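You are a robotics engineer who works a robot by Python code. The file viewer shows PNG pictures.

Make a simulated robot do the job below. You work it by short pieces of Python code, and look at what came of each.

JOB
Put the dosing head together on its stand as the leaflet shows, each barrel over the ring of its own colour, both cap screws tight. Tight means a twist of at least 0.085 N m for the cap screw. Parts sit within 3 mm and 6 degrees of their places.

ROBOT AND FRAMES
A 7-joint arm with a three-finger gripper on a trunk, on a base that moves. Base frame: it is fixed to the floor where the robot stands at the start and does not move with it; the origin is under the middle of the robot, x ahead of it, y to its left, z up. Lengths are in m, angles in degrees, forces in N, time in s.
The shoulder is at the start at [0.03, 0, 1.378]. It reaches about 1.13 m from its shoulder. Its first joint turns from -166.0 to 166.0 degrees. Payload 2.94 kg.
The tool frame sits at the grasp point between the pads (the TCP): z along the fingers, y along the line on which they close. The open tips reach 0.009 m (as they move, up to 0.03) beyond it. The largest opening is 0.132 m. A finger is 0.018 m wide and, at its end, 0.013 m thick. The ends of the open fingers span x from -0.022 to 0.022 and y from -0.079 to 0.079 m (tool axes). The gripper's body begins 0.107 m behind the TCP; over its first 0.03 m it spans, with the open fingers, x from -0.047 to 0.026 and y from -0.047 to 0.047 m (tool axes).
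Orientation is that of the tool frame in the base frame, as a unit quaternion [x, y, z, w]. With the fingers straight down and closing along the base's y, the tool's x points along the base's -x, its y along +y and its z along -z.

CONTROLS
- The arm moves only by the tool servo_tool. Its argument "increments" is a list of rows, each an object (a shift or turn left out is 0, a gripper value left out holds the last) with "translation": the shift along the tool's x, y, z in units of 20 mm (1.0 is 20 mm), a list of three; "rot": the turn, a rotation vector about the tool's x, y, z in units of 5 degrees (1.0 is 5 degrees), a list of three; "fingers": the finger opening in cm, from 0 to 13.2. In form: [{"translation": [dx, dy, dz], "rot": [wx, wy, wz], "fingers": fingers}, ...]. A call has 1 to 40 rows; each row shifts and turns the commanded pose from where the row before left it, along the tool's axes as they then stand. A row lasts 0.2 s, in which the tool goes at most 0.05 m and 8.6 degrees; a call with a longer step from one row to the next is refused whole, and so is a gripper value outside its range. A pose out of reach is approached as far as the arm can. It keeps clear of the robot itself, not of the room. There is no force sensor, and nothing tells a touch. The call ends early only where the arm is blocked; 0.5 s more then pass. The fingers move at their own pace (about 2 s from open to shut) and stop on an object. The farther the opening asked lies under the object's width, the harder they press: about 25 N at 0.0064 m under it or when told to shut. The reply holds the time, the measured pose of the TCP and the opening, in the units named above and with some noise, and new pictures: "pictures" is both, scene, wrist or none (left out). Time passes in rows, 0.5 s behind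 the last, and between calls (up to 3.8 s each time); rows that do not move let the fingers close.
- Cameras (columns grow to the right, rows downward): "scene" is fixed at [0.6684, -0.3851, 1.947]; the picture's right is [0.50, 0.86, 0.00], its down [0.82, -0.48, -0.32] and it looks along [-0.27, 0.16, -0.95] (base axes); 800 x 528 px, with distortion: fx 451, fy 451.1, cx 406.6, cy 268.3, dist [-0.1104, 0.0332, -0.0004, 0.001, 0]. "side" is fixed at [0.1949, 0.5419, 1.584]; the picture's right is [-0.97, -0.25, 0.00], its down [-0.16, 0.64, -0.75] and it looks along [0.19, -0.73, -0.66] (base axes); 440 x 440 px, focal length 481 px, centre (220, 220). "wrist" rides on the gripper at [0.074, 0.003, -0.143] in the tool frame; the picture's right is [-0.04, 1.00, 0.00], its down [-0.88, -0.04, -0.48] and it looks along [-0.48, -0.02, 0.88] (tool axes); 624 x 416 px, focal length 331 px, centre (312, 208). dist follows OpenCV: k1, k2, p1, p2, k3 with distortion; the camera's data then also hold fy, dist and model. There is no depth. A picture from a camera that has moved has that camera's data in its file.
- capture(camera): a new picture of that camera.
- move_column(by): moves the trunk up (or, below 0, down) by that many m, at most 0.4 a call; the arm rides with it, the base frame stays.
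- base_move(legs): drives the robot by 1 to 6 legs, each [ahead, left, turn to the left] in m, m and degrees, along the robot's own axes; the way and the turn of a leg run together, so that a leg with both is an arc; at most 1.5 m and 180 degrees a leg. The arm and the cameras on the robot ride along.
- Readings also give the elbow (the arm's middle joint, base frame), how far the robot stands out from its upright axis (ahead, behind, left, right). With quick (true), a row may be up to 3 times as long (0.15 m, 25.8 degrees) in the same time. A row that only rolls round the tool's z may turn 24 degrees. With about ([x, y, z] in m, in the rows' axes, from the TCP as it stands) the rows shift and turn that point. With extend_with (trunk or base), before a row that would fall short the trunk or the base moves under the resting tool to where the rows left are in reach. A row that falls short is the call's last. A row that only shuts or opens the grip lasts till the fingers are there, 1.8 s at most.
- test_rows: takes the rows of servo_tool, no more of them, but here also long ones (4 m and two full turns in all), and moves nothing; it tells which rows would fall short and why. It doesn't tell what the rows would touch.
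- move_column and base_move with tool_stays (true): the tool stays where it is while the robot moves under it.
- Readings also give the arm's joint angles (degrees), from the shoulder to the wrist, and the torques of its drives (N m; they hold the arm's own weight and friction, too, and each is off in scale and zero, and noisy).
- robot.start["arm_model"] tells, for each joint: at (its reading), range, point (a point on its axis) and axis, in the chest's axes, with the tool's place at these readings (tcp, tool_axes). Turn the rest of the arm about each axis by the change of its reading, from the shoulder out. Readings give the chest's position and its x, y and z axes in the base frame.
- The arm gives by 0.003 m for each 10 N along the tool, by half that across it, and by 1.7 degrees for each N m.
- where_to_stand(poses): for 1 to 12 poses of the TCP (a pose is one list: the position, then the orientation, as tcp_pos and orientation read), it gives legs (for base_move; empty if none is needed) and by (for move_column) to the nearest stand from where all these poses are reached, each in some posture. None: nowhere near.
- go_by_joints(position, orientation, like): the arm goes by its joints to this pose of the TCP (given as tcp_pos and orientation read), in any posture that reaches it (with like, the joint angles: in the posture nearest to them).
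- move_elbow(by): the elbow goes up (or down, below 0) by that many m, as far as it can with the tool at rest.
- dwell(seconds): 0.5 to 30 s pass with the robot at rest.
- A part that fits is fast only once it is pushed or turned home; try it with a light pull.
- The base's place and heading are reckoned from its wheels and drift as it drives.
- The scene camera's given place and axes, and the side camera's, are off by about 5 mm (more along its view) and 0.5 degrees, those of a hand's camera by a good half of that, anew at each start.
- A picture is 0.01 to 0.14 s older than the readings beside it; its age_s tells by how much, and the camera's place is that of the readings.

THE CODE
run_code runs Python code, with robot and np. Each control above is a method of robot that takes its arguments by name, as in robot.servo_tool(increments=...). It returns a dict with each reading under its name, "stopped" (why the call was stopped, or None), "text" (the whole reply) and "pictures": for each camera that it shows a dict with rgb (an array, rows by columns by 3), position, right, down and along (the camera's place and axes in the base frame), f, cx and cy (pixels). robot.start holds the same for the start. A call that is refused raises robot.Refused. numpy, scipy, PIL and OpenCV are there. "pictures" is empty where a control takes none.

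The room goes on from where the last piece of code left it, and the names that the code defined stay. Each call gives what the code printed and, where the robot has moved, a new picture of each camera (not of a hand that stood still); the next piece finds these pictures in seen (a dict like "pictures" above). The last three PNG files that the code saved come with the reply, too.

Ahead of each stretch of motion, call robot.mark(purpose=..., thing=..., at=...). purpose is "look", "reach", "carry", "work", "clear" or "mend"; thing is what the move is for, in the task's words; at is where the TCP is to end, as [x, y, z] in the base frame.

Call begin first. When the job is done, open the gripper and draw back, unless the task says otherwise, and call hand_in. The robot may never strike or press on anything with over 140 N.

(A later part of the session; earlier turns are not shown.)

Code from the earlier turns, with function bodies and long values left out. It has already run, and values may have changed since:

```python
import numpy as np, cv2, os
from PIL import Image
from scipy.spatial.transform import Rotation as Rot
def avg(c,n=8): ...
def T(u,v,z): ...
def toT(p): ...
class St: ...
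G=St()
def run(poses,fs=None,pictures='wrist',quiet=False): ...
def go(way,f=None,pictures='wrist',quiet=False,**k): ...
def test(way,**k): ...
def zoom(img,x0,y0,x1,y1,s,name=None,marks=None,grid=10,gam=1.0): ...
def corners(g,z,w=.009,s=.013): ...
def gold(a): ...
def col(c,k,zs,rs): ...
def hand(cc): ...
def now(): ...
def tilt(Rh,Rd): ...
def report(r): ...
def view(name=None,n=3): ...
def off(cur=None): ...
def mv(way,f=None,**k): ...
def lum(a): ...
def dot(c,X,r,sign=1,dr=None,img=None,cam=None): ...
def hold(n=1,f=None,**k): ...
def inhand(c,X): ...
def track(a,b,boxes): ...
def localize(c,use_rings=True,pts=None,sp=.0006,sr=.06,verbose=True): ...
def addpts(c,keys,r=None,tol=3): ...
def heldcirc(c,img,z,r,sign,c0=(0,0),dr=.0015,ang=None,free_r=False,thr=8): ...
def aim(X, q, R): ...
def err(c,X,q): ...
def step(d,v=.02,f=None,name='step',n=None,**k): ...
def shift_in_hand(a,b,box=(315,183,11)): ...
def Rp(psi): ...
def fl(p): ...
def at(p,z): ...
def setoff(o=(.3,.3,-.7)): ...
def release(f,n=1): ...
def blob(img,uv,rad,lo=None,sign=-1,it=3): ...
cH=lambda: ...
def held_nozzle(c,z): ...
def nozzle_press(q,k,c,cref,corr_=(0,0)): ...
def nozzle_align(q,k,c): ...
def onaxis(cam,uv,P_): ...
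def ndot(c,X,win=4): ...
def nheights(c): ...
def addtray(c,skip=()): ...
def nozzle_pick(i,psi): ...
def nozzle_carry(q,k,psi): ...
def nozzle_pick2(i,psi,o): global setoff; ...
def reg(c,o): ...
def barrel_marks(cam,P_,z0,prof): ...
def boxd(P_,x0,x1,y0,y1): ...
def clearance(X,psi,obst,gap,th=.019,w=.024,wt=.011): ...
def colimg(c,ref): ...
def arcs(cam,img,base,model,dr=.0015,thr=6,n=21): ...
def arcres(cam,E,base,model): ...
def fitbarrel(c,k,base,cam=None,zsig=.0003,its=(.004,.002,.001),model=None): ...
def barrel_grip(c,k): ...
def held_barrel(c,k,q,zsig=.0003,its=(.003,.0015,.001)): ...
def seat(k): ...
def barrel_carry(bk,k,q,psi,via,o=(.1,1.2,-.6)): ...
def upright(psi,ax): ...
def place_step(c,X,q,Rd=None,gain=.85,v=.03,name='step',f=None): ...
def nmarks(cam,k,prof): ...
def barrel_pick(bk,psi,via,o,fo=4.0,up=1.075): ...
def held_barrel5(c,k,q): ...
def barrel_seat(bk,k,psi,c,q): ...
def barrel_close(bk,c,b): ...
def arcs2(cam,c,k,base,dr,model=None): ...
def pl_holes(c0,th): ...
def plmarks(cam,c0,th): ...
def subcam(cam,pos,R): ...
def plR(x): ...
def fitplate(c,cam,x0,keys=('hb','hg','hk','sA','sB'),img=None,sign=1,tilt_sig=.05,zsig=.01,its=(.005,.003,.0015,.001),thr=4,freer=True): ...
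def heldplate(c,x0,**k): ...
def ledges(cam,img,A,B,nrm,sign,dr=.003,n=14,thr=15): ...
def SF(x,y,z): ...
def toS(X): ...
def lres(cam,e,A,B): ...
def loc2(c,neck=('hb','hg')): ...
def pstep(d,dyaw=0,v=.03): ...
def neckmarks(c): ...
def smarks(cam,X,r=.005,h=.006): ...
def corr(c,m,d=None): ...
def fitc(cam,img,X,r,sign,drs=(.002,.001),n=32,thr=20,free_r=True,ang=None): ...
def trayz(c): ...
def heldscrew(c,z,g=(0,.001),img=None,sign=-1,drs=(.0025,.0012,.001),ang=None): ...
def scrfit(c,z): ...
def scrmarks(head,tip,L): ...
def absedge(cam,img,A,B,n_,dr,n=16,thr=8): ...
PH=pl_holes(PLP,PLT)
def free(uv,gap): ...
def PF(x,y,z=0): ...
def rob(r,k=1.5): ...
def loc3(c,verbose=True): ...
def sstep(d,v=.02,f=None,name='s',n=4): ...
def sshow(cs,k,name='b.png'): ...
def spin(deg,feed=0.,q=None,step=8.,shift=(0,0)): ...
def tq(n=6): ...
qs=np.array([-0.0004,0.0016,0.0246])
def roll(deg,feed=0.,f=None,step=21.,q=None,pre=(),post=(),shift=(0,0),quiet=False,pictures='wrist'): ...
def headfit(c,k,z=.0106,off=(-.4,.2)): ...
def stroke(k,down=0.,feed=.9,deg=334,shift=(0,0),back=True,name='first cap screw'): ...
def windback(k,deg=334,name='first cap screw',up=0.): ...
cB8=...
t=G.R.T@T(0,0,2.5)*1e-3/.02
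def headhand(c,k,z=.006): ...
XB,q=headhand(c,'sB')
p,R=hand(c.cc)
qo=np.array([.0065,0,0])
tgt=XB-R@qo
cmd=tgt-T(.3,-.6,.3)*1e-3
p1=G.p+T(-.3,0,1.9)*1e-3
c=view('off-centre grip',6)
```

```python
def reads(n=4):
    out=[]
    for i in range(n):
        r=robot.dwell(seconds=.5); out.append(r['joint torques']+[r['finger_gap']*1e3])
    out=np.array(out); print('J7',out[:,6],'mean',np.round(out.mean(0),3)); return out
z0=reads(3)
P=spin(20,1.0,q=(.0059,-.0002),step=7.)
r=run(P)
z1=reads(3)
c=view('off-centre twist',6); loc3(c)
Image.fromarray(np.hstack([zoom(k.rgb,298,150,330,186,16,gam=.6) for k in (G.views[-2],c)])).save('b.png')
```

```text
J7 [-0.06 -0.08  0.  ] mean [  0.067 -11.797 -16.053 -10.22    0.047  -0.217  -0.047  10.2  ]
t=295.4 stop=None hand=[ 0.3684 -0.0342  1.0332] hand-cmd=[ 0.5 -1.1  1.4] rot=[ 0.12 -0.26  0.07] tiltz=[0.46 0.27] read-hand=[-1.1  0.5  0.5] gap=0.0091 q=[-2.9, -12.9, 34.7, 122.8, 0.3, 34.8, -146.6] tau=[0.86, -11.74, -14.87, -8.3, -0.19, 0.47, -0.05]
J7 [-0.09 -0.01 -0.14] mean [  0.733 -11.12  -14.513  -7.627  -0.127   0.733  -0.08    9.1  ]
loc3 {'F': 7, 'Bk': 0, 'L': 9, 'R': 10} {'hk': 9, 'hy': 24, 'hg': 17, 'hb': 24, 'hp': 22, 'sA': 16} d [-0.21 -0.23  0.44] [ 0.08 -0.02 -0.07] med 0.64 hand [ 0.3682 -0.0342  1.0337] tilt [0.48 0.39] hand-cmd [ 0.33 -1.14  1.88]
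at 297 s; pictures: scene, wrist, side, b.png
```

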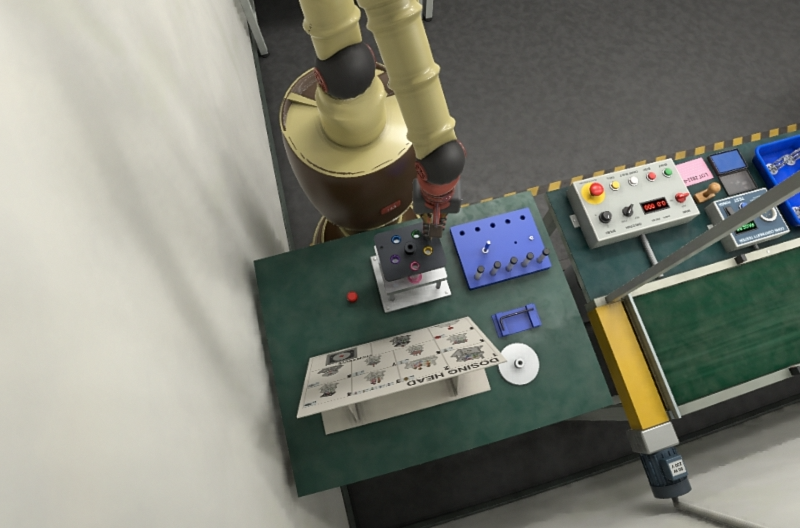

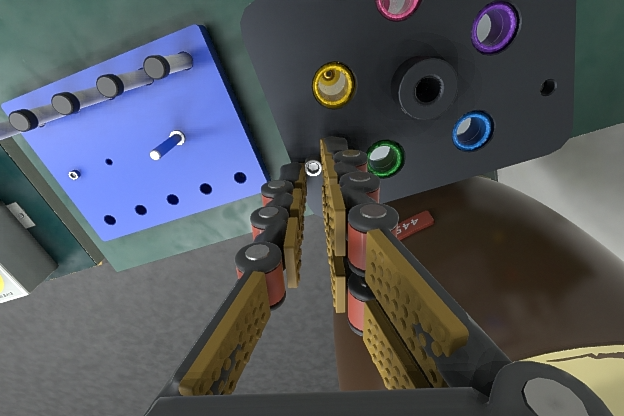

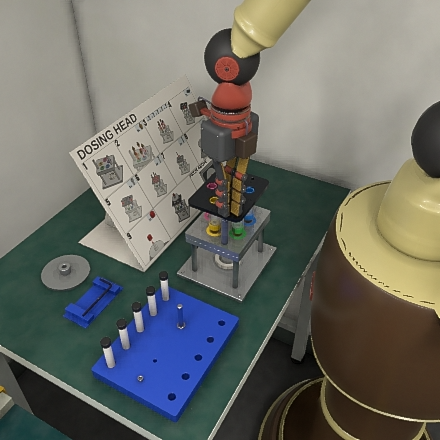

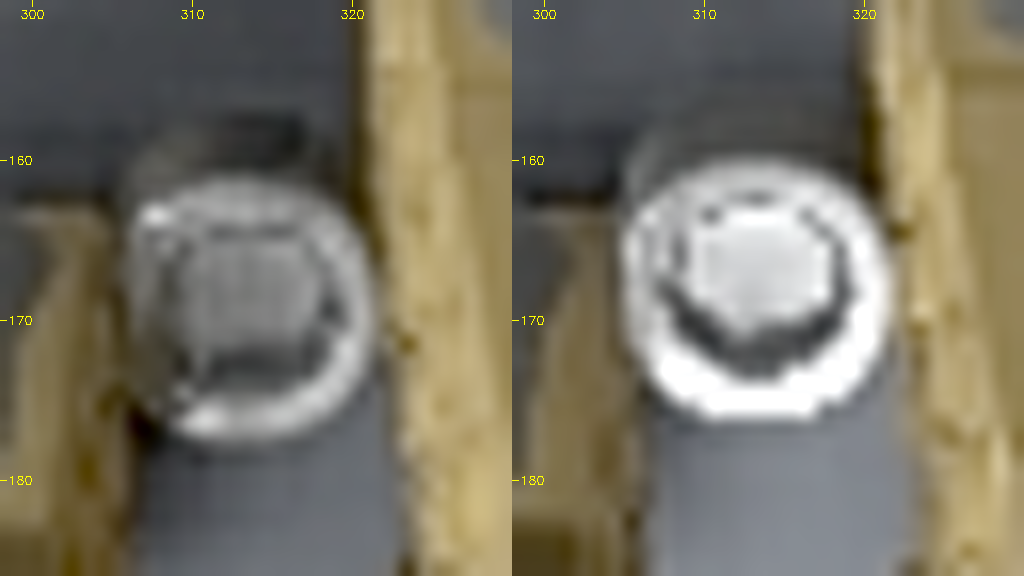

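```python
Q=np.array([l['r']['joint angles'] for l in G.log]); TQ=np.array([l['r']['joint torques'] for l in G.log]); tt=np.array([l['r']['time'] for l in G.log]); gp=np.array([l['r']['finger_gap'] for l in G.log])
dq=np.diff(Q[:,6],prepend=Q[0,6])
for i in range(len(Q)):
    if abs(dq[i])>5: print(round(tt[i],1),'q7',Q[i,6],'dq',round(dq[i],1),'t7',TQ[i,6],'gap',gp[i])
for nm,m in (('pos',dq>5),('neg',dq<-5),('none',abs(dq)<=5)): print(nm,m.sum(),TQ[m,6].mean().round(3),TQ[m,6].std().round(3))
for j in range(6):
    d=np.diff(Q[:,j],prepend=Q[0,j])
    if j in(0,4): print(j,'pos',TQ[d>3,j].mean().round(3),(d>3).sum(),'neg',TQ[d<-3,j].mean().round(3),(d<-3).sum(),'sd',TQ[abs(d)>3,j].std().round(3))
print(np.polyfit(Q[:,6],TQ[:,6],1))
```

```text
16.8 q7 21.2 dq 47.8 t7 0.08 gap 0.0306
18.9 q7 36.4 dq 15.2 t7 -0.05 gap 0.0306
27.3 q7 6.8 dq -28.2 t7 -0.01 gap 0.0169
40.8 q7 42.0 dq 35.7 t7 -0.08 gap 0.0274
47.5 q7 1.1 dq -39.7 t7 -0.09 gap 0.0171
57.9 q7 86.6 dq 84.7 t7 -0.07 gap 0.026
64.9 q7 43.6 dq -43.0 t7 -0.07 gap 0.0172
73.8 q7 95.4 dq 51.1 t7 -0.04 gap 0.0262
80.5 q7 57.5 dq -37.9 t7 0.0 gap 0.017
89.2 q7 33.3 dq -24.8 t7 -0.08 gap 0.0253
96.5 q7 -73.5 dq -107.0 t7 -0.05 gap 0.0166
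105.9 q7 -89.3 dq -15.8 t7 0.04 gap 0.0396
114.6 q7 -78.5 dq 10.7 t7 -0.03 gap 0.0229
136.1 q7 -91.3 dq -10.8 t7 0.01 gap 0.0228
143.8 q7 -51.1 dq 40.2 t7 -0.02 gap 0.04
151.1 q7 35.2 dq 88.3 t7 0.0 gap 0.023
159.4 q7 -30.8 dq -67.2 t7 -0.06 gap 0.0377
166.9 q7 8.5 dq 39.8 t7 0.07 gap 0.0227
176.1 q7 -23.0 dq -33.1 t7 -0.01 gap 0.0375
185.0 q7 95.9 dq 119.0 t7 -0.08 gap 0.0231
193.2 q7 49.6 dq -47.1 t7 0.0 gap 0.0419
200.7 q7 6.9 dq -42.7 t7 0.0 gap 0.0246
209.2 q7 -40.2 dq -47.1 t7 -0.01 gap 0.0205
217.9 q7 -157.4 dq -117.2 t7 -0.03 gap 0.0049
227.3 q7 1.5 dq 158.7 t7 -0.05 gap 0.0049
232.0 q7 167.4 dq 165.9 t7 -0.03 gap 0.0049
237.8 q7 -166.4 dq -333.4 t7 0.06 gap 0.0199
243.2 q7 168.4 dq 334.8 t7 -0.02 gap 0.0052
248.3 q7 -166.8 dq -335.2 t7 0.03 gap 0.0198
253.5 q7 167.9 dq 334.7 t7 -0.15 gap 0.0064
258.3 q7 -167.2 dq -335.1 t7 0.0 gap 0.0198
263.9 q7 167.9 dq 335.1 t7 -0.06 gap 0.0062
268.8 q7 -166.5 dq -334.4 t7 0.03 gap 0.02
274.0 q7 167.8 dq 334.3 t7 -0.01 gap 0.005
278.9 q7 -166.4 dq -334.2 t7 -0.05 gap 0.0201
281.6 q7 -83.8 dq 82.6 t7 0.02 gap 0.0059
282.9 q7 -1.2 dq 82.6 t7 -0.04 gap 0.0
284.4 q7 82.9 dq 84.1 t7 -0.02 gap 0.0
285.8 q7 166.1 dq 83.2 t7 0.03 gap 0.0
290.4 q7 -166.6 dq -332.7 t7 0.01 gap 0.0243
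295.4 q7 -146.6 dq 20.4 t7 -0.05 gap 0.0091
pos 21 -0.029 0.05
neg 20 -0.014 0.04
none 97 -0.035 0.058
0 pos 0.154 12 neg 0.225 12 sd 0.362
code111:8: RuntimeWarning: Mean of empty slice.
  if j in(0,4): print(j,'pos',TQ[d>3,j].mean().round(3),(d>3).sum(),'neg',TQ[d<-3,j].mean().round(3),(d<-3).sum(),'sd',TQ[abs(d)>3,j].std().round(3))
numpy/_core/_methods.py:144: RuntimeWarning: invalid value encountered in scalar divide
  ret = ret.dtype.type(ret / rcount)
numpy/_core/_methods.py:222: RuntimeWarning: Degrees of freedom <= 0 for slice
  ret = _var(a, axis=axis, dtype=dtype, out=out, ddof=ddof,
numpy/_core/_methods.py:180: RuntimeWarning: invalid value encountered in divide
  arrmean = um.true_divide(arrmean, div, out=arrmean,
numpy/_core/_methods.py:214: RuntimeWarning: invalid value encountered in scalar divide
  ret = ret.dtype.type(ret / rcount)
4 pos nan 0 neg nan 0 sd nan
[-0.     -0.0307]
at 297 s; pictures: none, as the robot has not moved
```

```python
qh=np.array([.0062,-.0002,0])
res=[]
for i in range(4):
    A=G.p+G.R@qh; P=[]
    for a in (1.,2.):
        R=G.R@Rot.from_euler('z',a,degrees=True).as_matrix(); P.append((A-R@qh,R))
    r=run(P,quiet=True,pictures='none' if i<3 else 'wrist'); res.append(r['joint torques']); print(r['time'],r['finger_gap'],r['joint angles'][6],r['joint torques'])
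c=view('snug',6); loc3(c)
Image.fromarray(np.hstack([zoom(k.rgb,298,150,330,186,16,gam=.8) for k in (G.views[-2],c)])).save('b.png')
```

```text
297.7 0.0091 -144.8 [0.42, -10.7, -13.32, -8.07, -0.17, 0.43, -0.04]
298.3 0.0091 -142.6 [0.64, -9.85, -13.77, -8.36, -0.38, 0.09, -0.06]
298.9 0.0087 -140.5 [0.37, -10.5, -13.39, -7.25, -0.25, 0.48, -0.04]
299.5 0.0087 -138.6 [-0.55, -10.83, -13.8, -7.41, 0.14, 0.16, -0.06]
loc3 {'F': 5, 'Bk': 2, 'L': 5, 'R': 3} {'hy': 24, 'hg': 21, 'hb': 24, 'hp': 12, 'sA': 15} d [-0.77 -0.21 -0.58] [ 0.05  0.01 -0.08] med 0.6 hand [ 0.3684 -0.0334  1.0331] tilt [0.16 0.35] hand-cmd [ 0.33 -1.2   1.3 ]
at 299 s; pictures: scene, wrist, side, b.png
```

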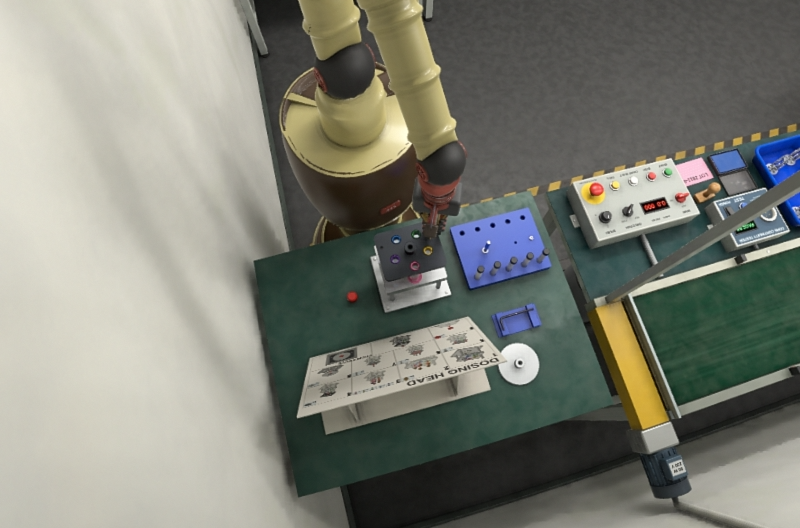

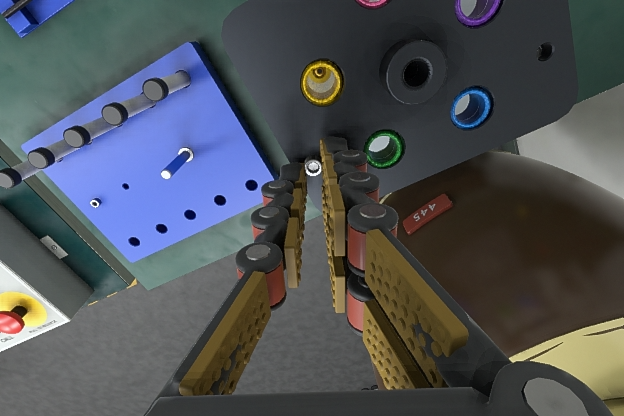

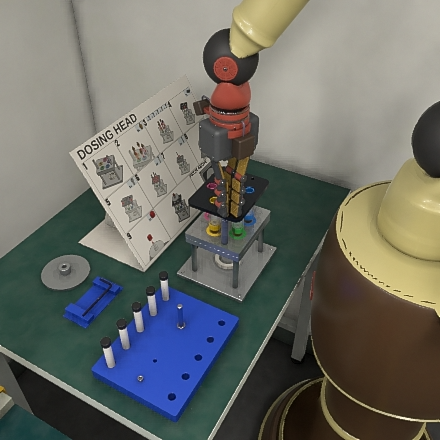

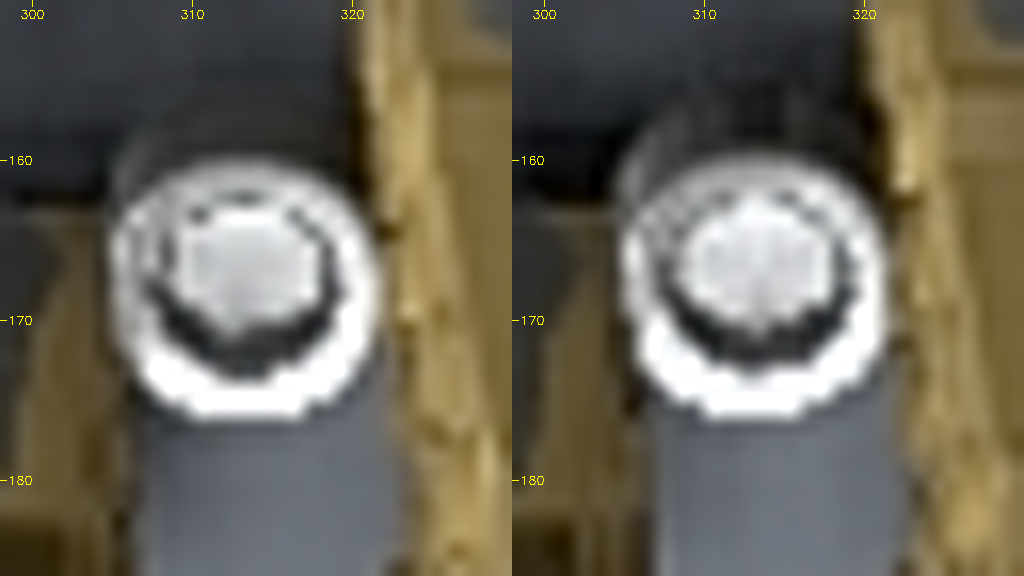

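```python
s=avg('side',10); zoom(s['rgb'],55,265,135,335,12,name='a.png',gam=.7)
s2=avg('scene',10); zoom(s2['rgb'],485,295,550,345,15,name='b.png',gam=.7)
K0=T(.59,.13,.82)
good=[]
for i,v in enumerate(G.views):
    px=v.cc.proj(np.array([K0]))[0]; d=(K0-v.cc.pos)
    if 30<px[0]<594 and 25<px[1]<390: good.append((i,v.name,np.round(px),round(np.linalg.norm(d),3)))
for g in good: print(g)
```

```text
Traceback (most recent call last):
  File "code113", line 6, in <module>
    px=v.cc.proj(np.array([K0]))[0]; d=(K0-v.cc.pos)
       ^^^^
AttributeError: 'Cam' object has no attribute 'cc'. Did you mean: 'cx'?
at 299 s; pictures: a.png, b.png
```

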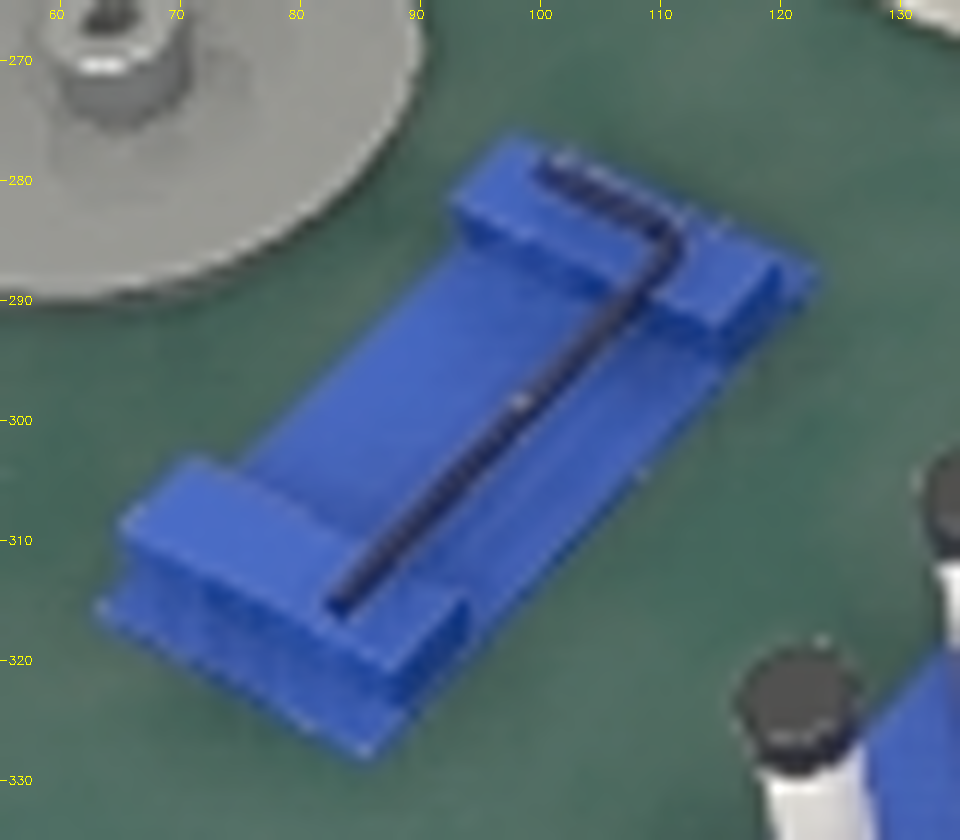

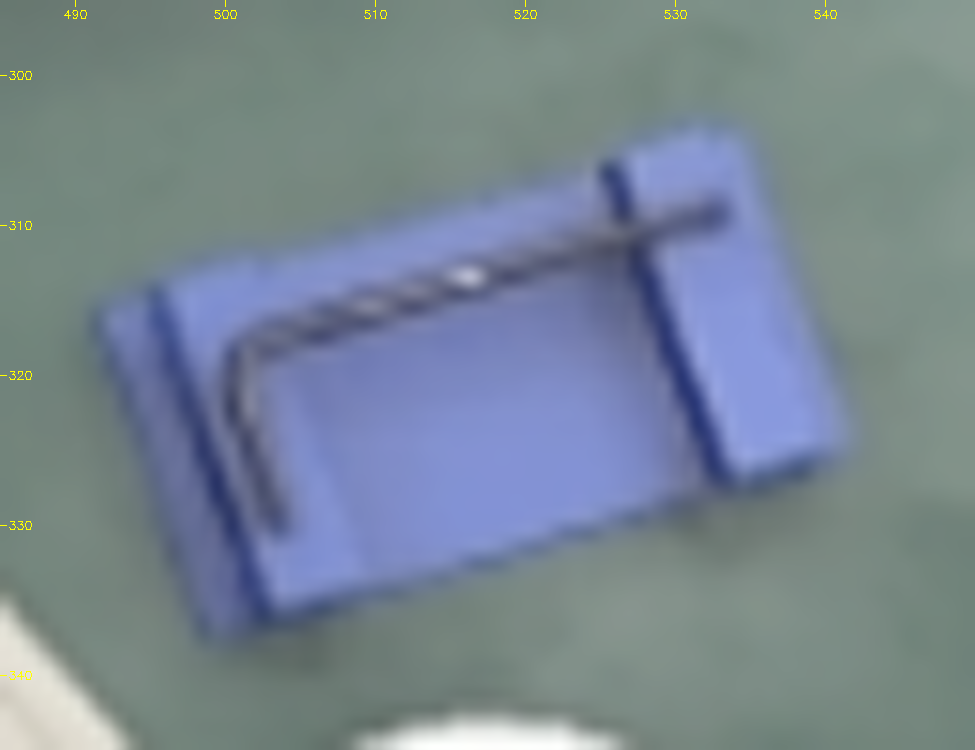

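```python
for X in [(.009,-.0045,.030),(.009,-.0045,.0314),(.0075,-.0045,.030),(.0062,0,.0254),(.0062,0,.0314),(.004,.0045,.03),(.022,.0045,.03),(.022,.0045,.0314),(-.009,-.0045,.03)]:
    print(X,np.round(cH().proj(np.array([X]))[0],1))
headhand(c,'sB')
for l in G.log[:75]: print(l['r']['time'], toT(l['p']), l['r']['finger_gap'], l['r']['joint torques'])
Image.fromarray(np.hstack([zoom(G.views[i].rgb,270,120,370,220,5,gam=.7) for i in (7,16)])).save('a.png')
zoom(c.rgb,270,120,370,320,5,name='b.png',gam=.7)
```

```text
(0.009, -0.0045, 0.03) [305.1 161.9]
(0.009, -0.0045, 0.0314) [305.1 161. ]
(0.0075, -0.0045, 0.03) [305.3 164.5]
(0.0062, 0, 0.0254) [313.8 169.6]
(0.0062, 0, 0.0314) [313.7 165.5]
(0.004, 0.0045, 0.03) [322.2 169.8]
(0.022, 0.0045, 0.03) [321.  137.3]
(0.022, 0.0045, 0.0314) [321.  136.5]
(-0.009, -0.0045, 0.03) [307.  192.2]
head rel hole [-0.33  0.15  6.  ] r 4.5 rms 0.15 n 32 in hand [ 6.86 -0.3  25.91]
3.0 [ 0.4  -0.18  1.09] 0.1321 [0.37, -17.78, -17.21, -6.93, 0.21, 0.16, -0.11]
16.8 [ 0.35 -0.02  1.07] 0.0306 [0.37, -9.53, -15.17, -10.68, 0.03, 0.03, 0.08]
18.9 [0.3204 0.0657 0.92  ] 0.0306 [0.23, -14.9, -16.22, -6.1, 0.17, -0.05, -0.05]
20.1 [0.3225 0.0717 0.8754] 0.0306 [0.1, -16.11, -16.28, -5.32, -0.01, -0.13, 0.0]
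21.3 [0.3218 0.071  0.8531] 0.0306 [-0.33, -17.23, -16.04, -4.23, 0.14, -0.09, -0.04]
22.2 [0.3218 0.071  0.8531] 0.0169 [0.27, -16.43, -16.18, -5.11, 0.14, 0.06, -0.08]
23.5 [0.3218 0.071  0.8831] 0.0169 [0.44, -15.71, -16.02, -5.75, 0.08, 0.08, -0.01]
27.3 [ 0.4372 -0.0955  0.992 ] 0.0169 [-0.25, -16.24, -17.65, -9.09, 0.11, 0.12, -0.01]
28.4 [ 0.4365 -0.0976  0.9712] 0.0169 [0.32, -16.58, -17.38, -8.51, -0.02, -0.08, -0.07]
29.3 [ 0.4371 -0.095   0.9696] 0.0169 [0.56, -16.83, -17.22, -8.02, 0.15, -0.05, -0.1]
30.9 [ 0.4374 -0.0957  0.9676] 0.0169 [0.51, -16.59, -17.18, -8.46, 0.03, -0.05, -0.03]
32.1 [ 0.4374 -0.0957  0.9606] 0.0169 [0.52, -14.69, -16.09, -7.25, -0.03, -0.13, -0.1]
33.0 [ 0.4374 -0.0957  0.9556] 0.0169 [0.61, -12.72, -13.35, -5.89, -0.32, 0.05, -0.05]
34.2 [ 0.4374 -0.0957  0.9496] 0.0169 [0.84, -11.66, -11.91, -5.07, -0.19, -0.38, -0.11]
35.0 [ 0.4374 -0.0957  0.9471] 0.0169 [1.39, -8.92, -10.23, -5.72, -0.52, -1.53, 0.07]
36.0 [ 0.4374 -0.0957  0.9556] 0.0169 [1.59, -16.81, -16.73, -7.14, -0.21, 0.55, -0.02]
37.0 [ 0.4374 -0.0957  0.9556] 0.0274 [0.09, -16.18, -17.47, -8.42, 0.0, 0.1, 0.02]
40.8 [0.3209 0.1149 0.8666] 0.0274 [0.71, -17.98, -16.56, -5.17, 0.12, 0.1, -0.08]
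41.9 [0.3218 0.1144 0.8519] 0.0274 [0.36, -17.96, -16.28, -4.68, 0.09, -0.1, -0.04]
42.8 [0.3218 0.1144 0.8519] 0.0171 [-0.02, -18.22, -16.28, -5.35, 0.06, -0.01, 0.06]
47.5 [ 0.41   -0.1338  0.9717] 0.0171 [0.83, -14.87, -16.8, -8.06, 0.08, -0.01, -0.09]
48.5 [ 0.4084 -0.1325  0.9674] 0.0171 [0.51, -14.43, -16.62, -8.41, 0.14, -0.06, -0.02]
49.6 [ 0.4085 -0.1322  0.9589] 0.0171 [0.64, -13.72, -15.74, -8.17, 0.1, -0.3, -0.05]
51.0 [ 0.4085 -0.1322  0.9461] 0.0171 [-1.12, -9.77, -12.27, -7.05, 0.64, -1.31, -0.17]
52.0 [ 0.4085 -0.1322  0.955 ] 0.0171 [0.38, -18.32, -20.11, -10.09, -0.21, -0.5, 0.1]
53.5 [ 0.4085 -0.1322  0.955 ] 0.026 [0.99, -14.31, -16.43, -7.98, 0.03, -0.07, -0.07]
57.9 [0.3208 0.1592 0.8666] 0.026 [0.19, -19.21, -17.11, -6.47, 0.09, 0.05, -0.07]
59.0 [0.3227 0.1602 0.8526] 0.026 [0.37, -19.46, -16.95, -5.93, 0.1, -0.06, -0.02]
59.9 [0.3227 0.1602 0.8526] 0.0172 [0.53, -20.18, -18.8, -8.08, 0.12, -0.75, -0.05]
64.9 [ 0.3651 -0.1195  0.9705] 0.0172 [0.16, -12.22, -15.26, -7.5, 0.05, -0.04, -0.07]
66.0 [ 0.3647 -0.1183  0.9657] 0.0172 [-0.21, -12.03, -15.84, -8.15, 0.1, -0.07, -0.03]
66.9 [ 0.3653 -0.1181  0.9577] 0.0168 [0.2, -11.19, -14.65, -7.86, -0.05, -0.58, -0.01]
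68.1 [ 0.3653 -0.1181  0.9449] 0.0168 [0.45, -8.54, -10.97, -7.03, -0.12, -1.56, 0.13]
69.0 [ 0.3653 -0.1181  0.9536] 0.0168 [0.88, -15.68, -18.51, -9.33, 0.11, -0.47, -0.03]
70.1 [ 0.3653 -0.1181  0.9536] 0.0262 [0.42, -12.98, -15.76, -7.15, 0.02, 0.05, -0.03]
73.8 [0.3221 0.2033 0.8669] 0.0262 [-0.21, -20.79, -17.15, -6.19, 0.04, -0.12, -0.04]
74.8 [0.3239 0.204  0.8526] 0.0262 [0.27, -20.83, -17.59, -6.1, -0.02, -0.17, -0.04]
75.7 [0.3239 0.204  0.8526] 0.017 [0.4, -21.94, -17.79, -6.48, 0.09, -0.04, 0.07]
80.5 [ 0.4091 -0.0566  0.9727] 0.017 [0.21, -15.36, -16.79, -8.34, -0.01, -0.08, 0.0]
81.8 [ 0.4086 -0.0567  0.9607] 0.017 [0.07, -14.19, -15.54, -7.71, 0.11, 0.17, 0.03]
83.3 [ 0.4086 -0.0567  0.9479] 0.017 [-0.57, -10.36, -11.83, -5.33, 0.46, -0.1, -0.11]
84.2 [ 0.4086 -0.0567  0.9561] 0.017 [-1.24, -17.47, -18.47, -7.34, 0.53, 0.98, -0.1]
85.3 [ 0.4086 -0.0567  0.9561] 0.0253 [0.42, -15.49, -17.04, -7.55, 0.15, 0.05, -0.02]
89.2 [0.3238 0.2473 0.8667] 0.0253 [0.5, -22.57, -18.44, -7.4, 0.21, -0.1, -0.08]
90.3 [0.3222 0.2471 0.8523] 0.0253 [-0.11, -23.15, -18.75, -6.66, 0.0, 0.09, -0.03]
91.3 [0.3222 0.2471 0.8523] 0.0166 [0.47, -22.94, -17.85, -6.72, 0.12, 0.02, -0.1]
96.5 [ 0.3654 -0.0709  0.971 ] 0.0166 [0.25, -12.89, -15.51, -7.71, 0.09, -0.06, -0.05]
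97.7 [ 0.3653 -0.071   0.959 ] 0.0166 [0.11, -11.16, -14.28, -7.34, -0.02, -0.16, -0.01]
99.1 [ 0.3653 -0.071   0.9462] 0.0166 [-1.2, -7.55, -10.42, -6.72, 0.82, -1.77, -0.17]
100.1 [ 0.3653 -0.071   0.955 ] 0.0166 [0.45, -15.19, -18.11, -9.38, 0.15, -0.52, -0.05]
100.9 [ 0.3653 -0.071   0.955 ] 0.0258 [-0.22, -12.4, -15.31, -7.45, 0.07, -0.03, -0.06]
105.9 [ 0.8054 -0.1282  0.9115] 0.0396 [0.09, -36.57, -23.75, -12.47, -0.03, 0.01, 0.04]
107.6 [ 0.8056 -0.1275  0.8664] 0.0396 [-0.28, -37.12, -23.93, -12.57, 0.03, -0.03, 0.06]
108.5 [ 0.8056 -0.1275  0.8664] 0.0229 [-0.18, -35.94, -23.76, -11.98, -0.04, 0.09, -0.03]
114.6 [ 0.3652 -0.0711  1.0168] 0.0229 [0.03, -11.19, -15.51, -9.19, 0.06, -0.03, -0.03]
115.4 [ 0.3653 -0.0702  1.0127] 0.0229 [-0.42, -11.56, -15.78, -8.89, 0.06, 0.0, -0.02]
116.4 [ 0.3653 -0.0702  1.0037] 0.0229 [-0.65, -12.13, -15.5, -8.51, 0.26, 0.18, -0.04]
117.8 [ 0.3653 -0.0702  0.9917] 0.0229 [-0.04, -7.74, -11.32, -6.78, 0.2, -0.72, -0.09]
118.5 [ 0.3653 -0.0702  0.9892] 0.0229 [-0.67, -5.38, -8.7, -5.06, 0.54, -0.91, -0.19]
119.6 [ 0.3653 -0.0702  1.    ] 0.0229 [-0.41, -11.86, -15.02, -6.79, 0.38, 0.91, -0.05]
120.7 [ 0.3656 -0.0706  1.0125] 0.0229 [0.63, -11.25, -15.59, -9.0, 0.07, 0.2, -0.08]
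121.8 [ 0.3659 -0.0709  1.0003] 0.0229 [0.65, -11.92, -16.0, -9.97, 0.17, -0.27, -0.08]
122.2 [ 0.3659 -0.0709  0.9983] 0.0229 [-0.36, -12.19, -15.87, -8.26, 0.14, 0.23, -0.11]
122.5 [ 0.3659 -0.0709  0.9968] 0.0229 [-0.87, -10.37, -13.97, -7.88, 0.14, -0.05, -0.07]
123.7 [ 0.3659 -0.0709  0.9968] 0.0315 [-0.34, -12.39, -15.74, -8.52, 0.08, 0.14, -0.02]
128.1 [ 0.8044 -0.0098  0.911 ] 0.0396 [0.18, -36.13, -24.08, -13.07, 0.09, -0.06, 0.04]
129.6 [ 0.8077 -0.0076  0.8658] 0.0396 [0.47, -37.69, -23.74, -12.24, 0.04, 0.04, -0.13]
130.6 [ 0.8077 -0.0089  0.8658] 0.0228 [-0.14, -36.46, -24.15, -12.55, 0.06, 0.01, -0.03]
136.1 [ 0.3655 -0.1177  1.0168] 0.0228 [-0.38, -10.66, -15.78, -9.66, -0.02, -0.08, 0.01]
137.1 [ 0.3658 -0.118   1.011 ] 0.0228 [0.69, -10.48, -15.66, -9.33, 0.09, -0.01, -0.06]
138.2 [ 0.3657 -0.1181  1.0052] 0.0228 [0.53, -10.94, -15.75, -8.99, -0.03, -0.03, -0.03]
139.2 [ 0.3657 -0.1181  0.9949] 0.0228 [0.71, -9.07, -13.77, -8.3, 0.02, -0.42, -0.05]
140.3 [ 0.3657 -0.1181  0.9949] 0.0321 [0.2, -10.65, -15.09, -9.04, 0.07, -0.07, -0.05]
143.8 [ 0.2975 -0.2351  0.91  ] 0.04 [-0.12, -10.56, -14.62, -4.88, 0.02, -0.03, -0.02]
145.3 [ 0.296  -0.2379  0.8633] 0.04 [-0.33, -12.37, -14.29, -3.93, -0.01, 0.01, -0.03]
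at 299 s; pictures: a.png, b.png
```

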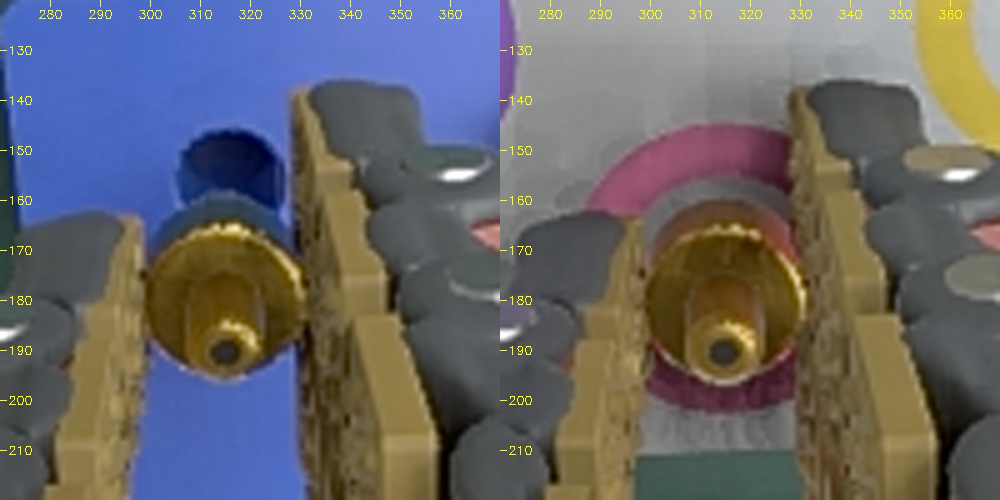

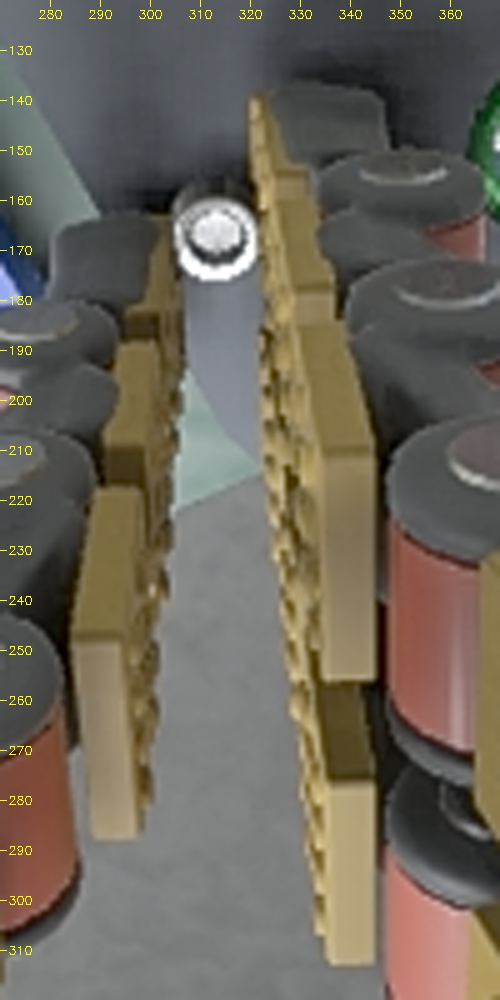

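```python
print(toT(G.L['s0']),toT(G.L['s1']))
G.screwed=list(G.screwed)+['sB'] if not isinstance(G.screwed,set) else G.screwed|{'sB'}
S1=G.L['s1']; d0=T(0.3875,0.2048,0.8498)-G.L['s0']; print(toT(d0))
tg=S1+d0; hov=tg+[0,0,.013]
way=[(G.p+[0,0,.025],G.R),(T(.38,.06,1.05),Rp(130)),(T(.387,.235,.95),Rp(90)),(hov+[0,0,.03],Rp(85)),(hov,Rp(85))]
print(test(way))
robot.mark(purpose='clear',thing='first cap screw',at=[float(x) for x in G.p+[0,0,.025]])
p1=G.p+[0,0,.0012]
run([(p1,G.R),(p1,G.R)],[2.0,2.0],quiet=True,pictures='none')
robot.mark(purpose='reach',thing='second cap screw',at=[float(x) for x in tg])
r=go(way,v=.17,w=40)
c=view('s1 hover',5)
zoom(c.rgb,270,120,370,220,7,name='b.png',gam=.7)
```

```text
[0.3865 0.2031 0.825 ] [0.3862 0.2471 0.825 ]
[0.001  0.0017 0.0248]
every row is in reach
None
t=303.8 stop=None hand=[0.3866 0.246  0.8631] hand-cmd=[-0.6 -2.8  0.3] rot=[-0.26  0.15  0.13] tiltz=[-0.15 -0.26] read-hand=[-0.6  1.3 -0.1] gap=0.02 q=[-33.0, 22.1, 38.6, 93.0, 0.1, 26.2, -37.3] tau=[0.18, -25.19, -18.86, -7.67, 0.13, -0.04, -0.07]
at 304 s; pictures: scene, wrist, side, b.png
```

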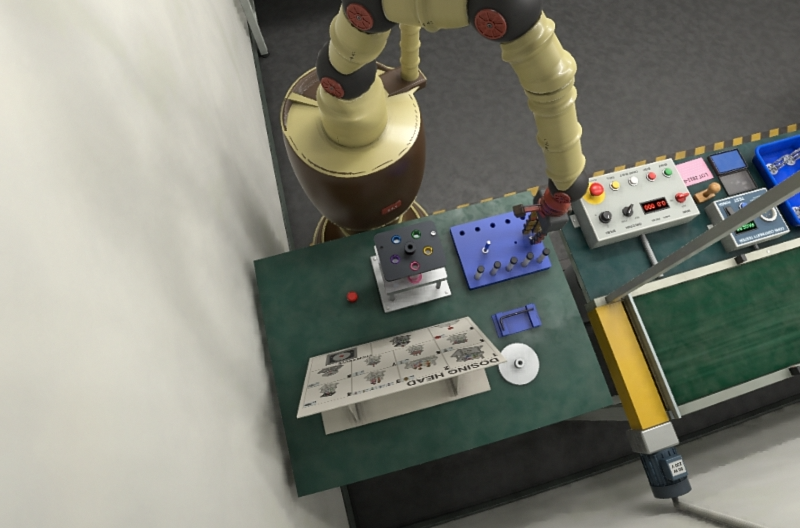

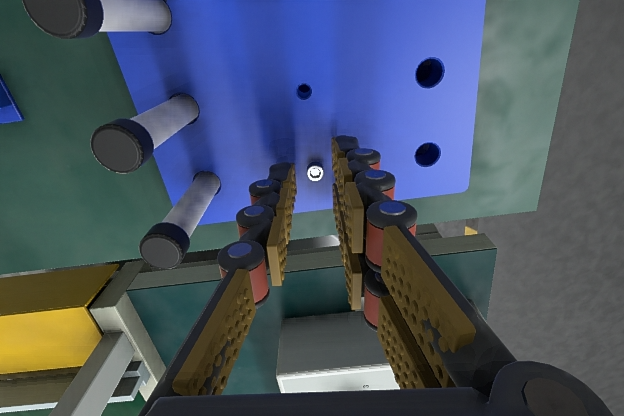

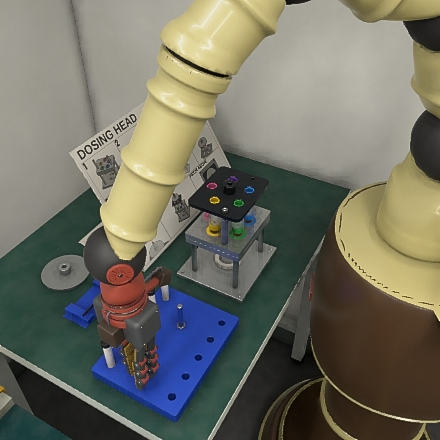

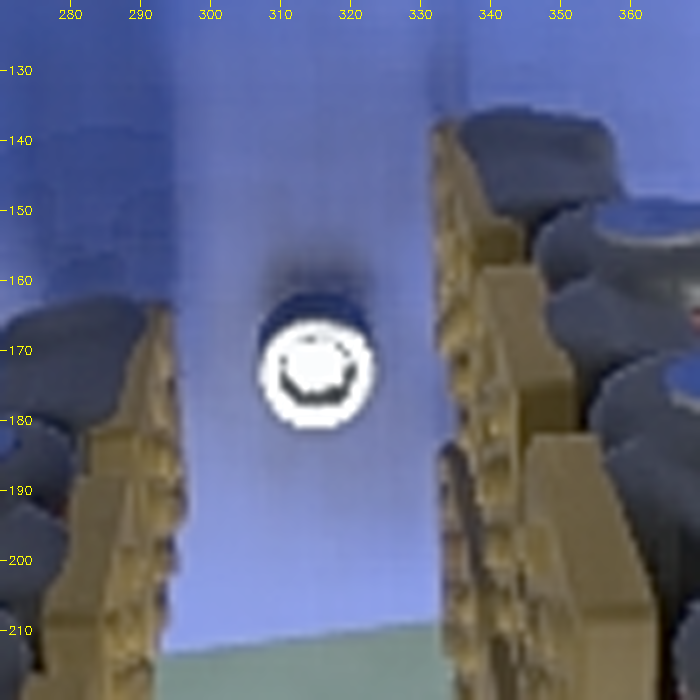

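```python
p,R=hand(c.cc)
h,_=heldscrew(c,p[2]-.8253,g=(0,0),img=lum(c.f32))
d=G.R@np.array([h[0]-0.0,h[1]-.0008,0]); print(toT(d)*1e3)
tg=G.p+d*.7-[0,0,.0131]
r=go([(tg,None)],v=.03)
c=view('s1 at',4); p,R=hand(c.cc); h,_=heldscrew(c,.0246,g=(0,0),img=lum(c.f32))
zoom(c.rgb,270,120,370,220,7,name='b.png',gam=.7)
```

```text
screw in hand [0.0004 0.0001 0.0378] 0.00314 0.34 32
[ 0.7085 -0.496   0.    ]
t=305.0 stop=None hand=[0.3891 0.2455 0.8499] hand-cmd=[ 1.4 -3.   0.2] rot=[-0.26  0.1   0.22] tiltz=[-0.1  -0.26] read-hand=[-0.8  1.4  0.4] gap=0.0197 q=[-32.8, 23.4, 39.0, 92.2, 0.0, 25.2, -37.5] tau=[-1.14, -24.15, -18.94, -7.74, 0.09, -0.22, 0.03]
screw in hand [-0.0007  0.0016  0.0246] 0.00351 0.38 27
at 305 s; pictures: scene, wrist, side, b.png
```

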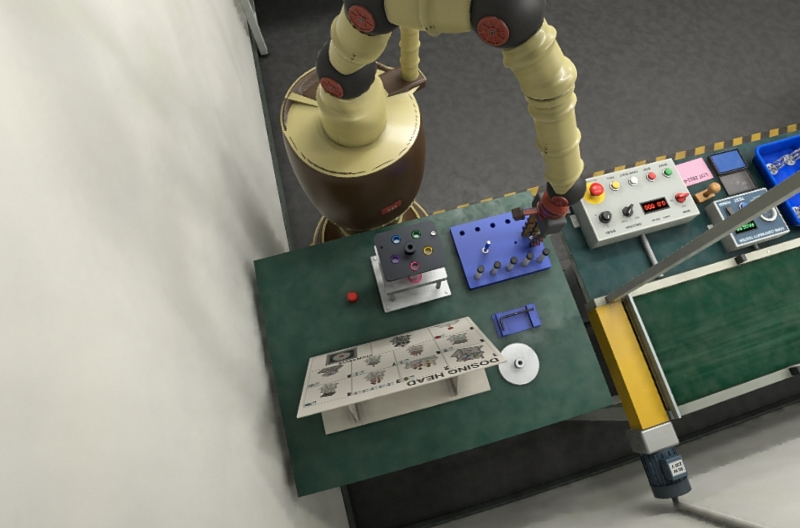

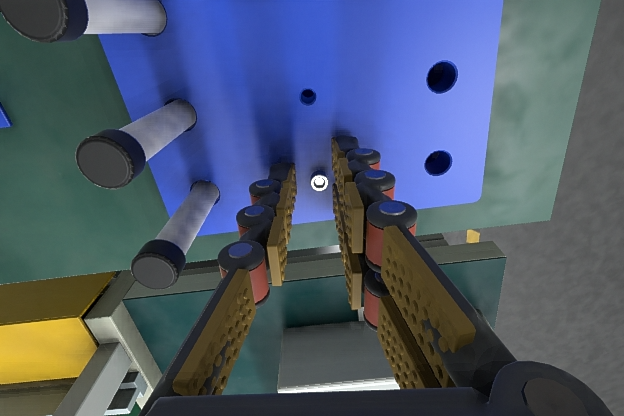

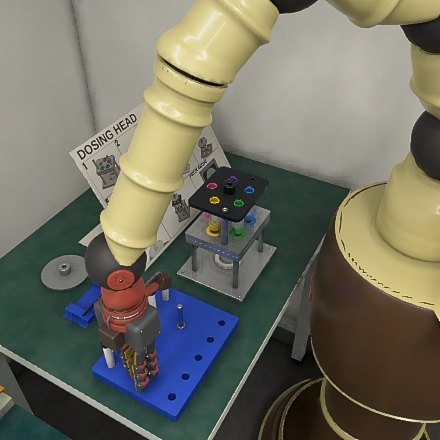

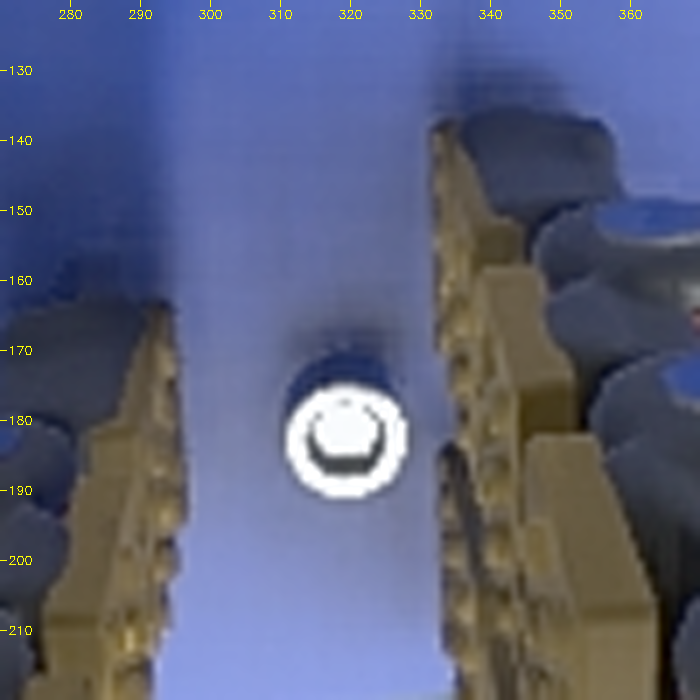

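```python
p1=G.p+T(-.5,1.1,0)*1e-3
r=run([(p1,G.R),(p1,G.R),(p1,G.R),(p1,G.R)],[1.4,0.,0.,0.])
c=view('s1 grip',4)
Image.fromarray(np.hstack([zoom(k.rgb,295,155,335,200,12,gam=.6) for k in (G.views[97],c)])).save('b.png')
```

```text
t=306.5 stop=None hand=[0.3875 0.2475 0.8508] hand-cmd=[ 0.3 -2.   1.1] rot=[-0.34  0.07  0.24] tiltz=[-0.07 -0.34] read-hand=[-1.   1.1 -0.8] gap=0.0054 q=[-33.1, 23.6, 39.0, 92.1, -0.1, 25.4, -37.0] tau=[0.34, -24.88, -18.1, -7.54, 0.1, 0.16, -0.02]
at 307 s; pictures: scene, wrist, side, b.png
```

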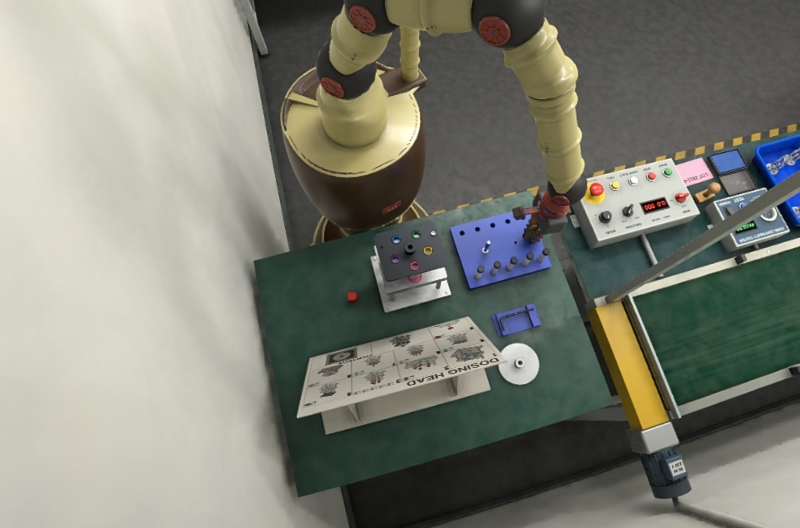

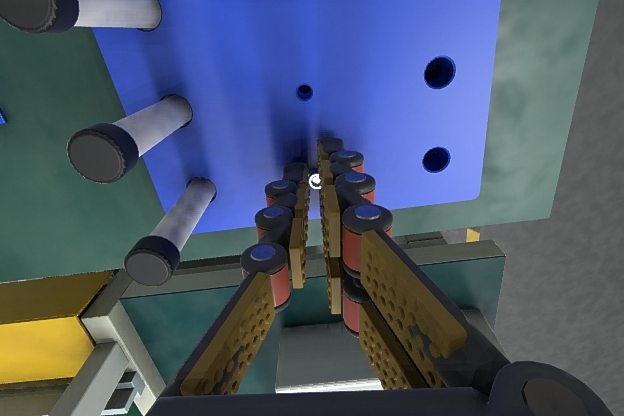

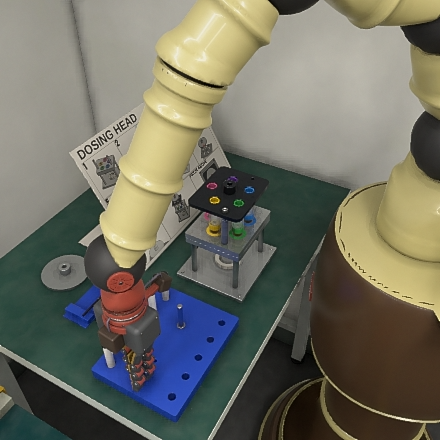

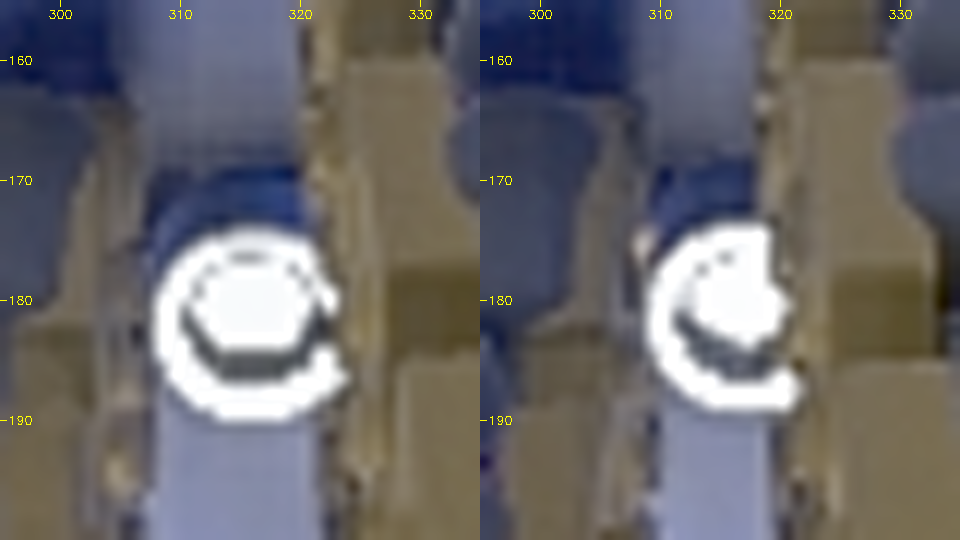

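```python
qs=np.array([-0.0003,0.0017,0.0248]); qtip=qs+[0,0,.0178]
RA_=Rp(163); tgA=aim(PH['sA']+[0,0,.0045],qtip,RA_)-T(-.3,-1.,0)*1e-3
way=[(G.p+[0,0,.035],G.R),(T(.39,.20,1.0),Rp(100)),(T(.40,.03,1.095),Rp(135)),(at(tgA,1.09),RA_),(tgA,RA_)]
print(test(way))
robot.mark(purpose='carry',thing='second cap screw',at=[float(x) for x in tgA])
r=go(way,v=.15,w=40,blend=.025)
c=view('sA hover',6); loc3(c); err(c,PH['sA'],qtip)
sshow([c],'sA')
```

```text
every row is in reach
None
t=311.1 stop=None hand=[ 0.3791 -0.1544  1.0483] hand-cmd=[ 2.3 -1.   0. ] rot=[ 0.08 -0.07 -0.11] tiltz=[0.07 0.08] read-hand=[-1.3  0.2 -0.8] gap=0.0054 q=[17.0, -15.0, 34.3, 123.1, 0.0, 37.5, -165.1] tau=[-0.13, -11.33, -15.49, -9.98, 0.08, -0.01, 0.02]
loc3 {'F': 0, 'Bk': 16, 'L': 13, 'R': 17} {'hk': 24, 'hy': 24, 'hg': 24, 'hp': 24} d [-1.27 -0.41 -1.02] [ 0.02  0.01 -0.07] med 0.47 hand [ 0.3778 -0.1547  1.0473] tilt [0.05 0.1 ] hand-cmd [ 1.03 -1.33 -0.96]
part-target mm [ 1.36 -0.25  3.53]
at 311 s; pictures: scene, wrist, side, b.png
```

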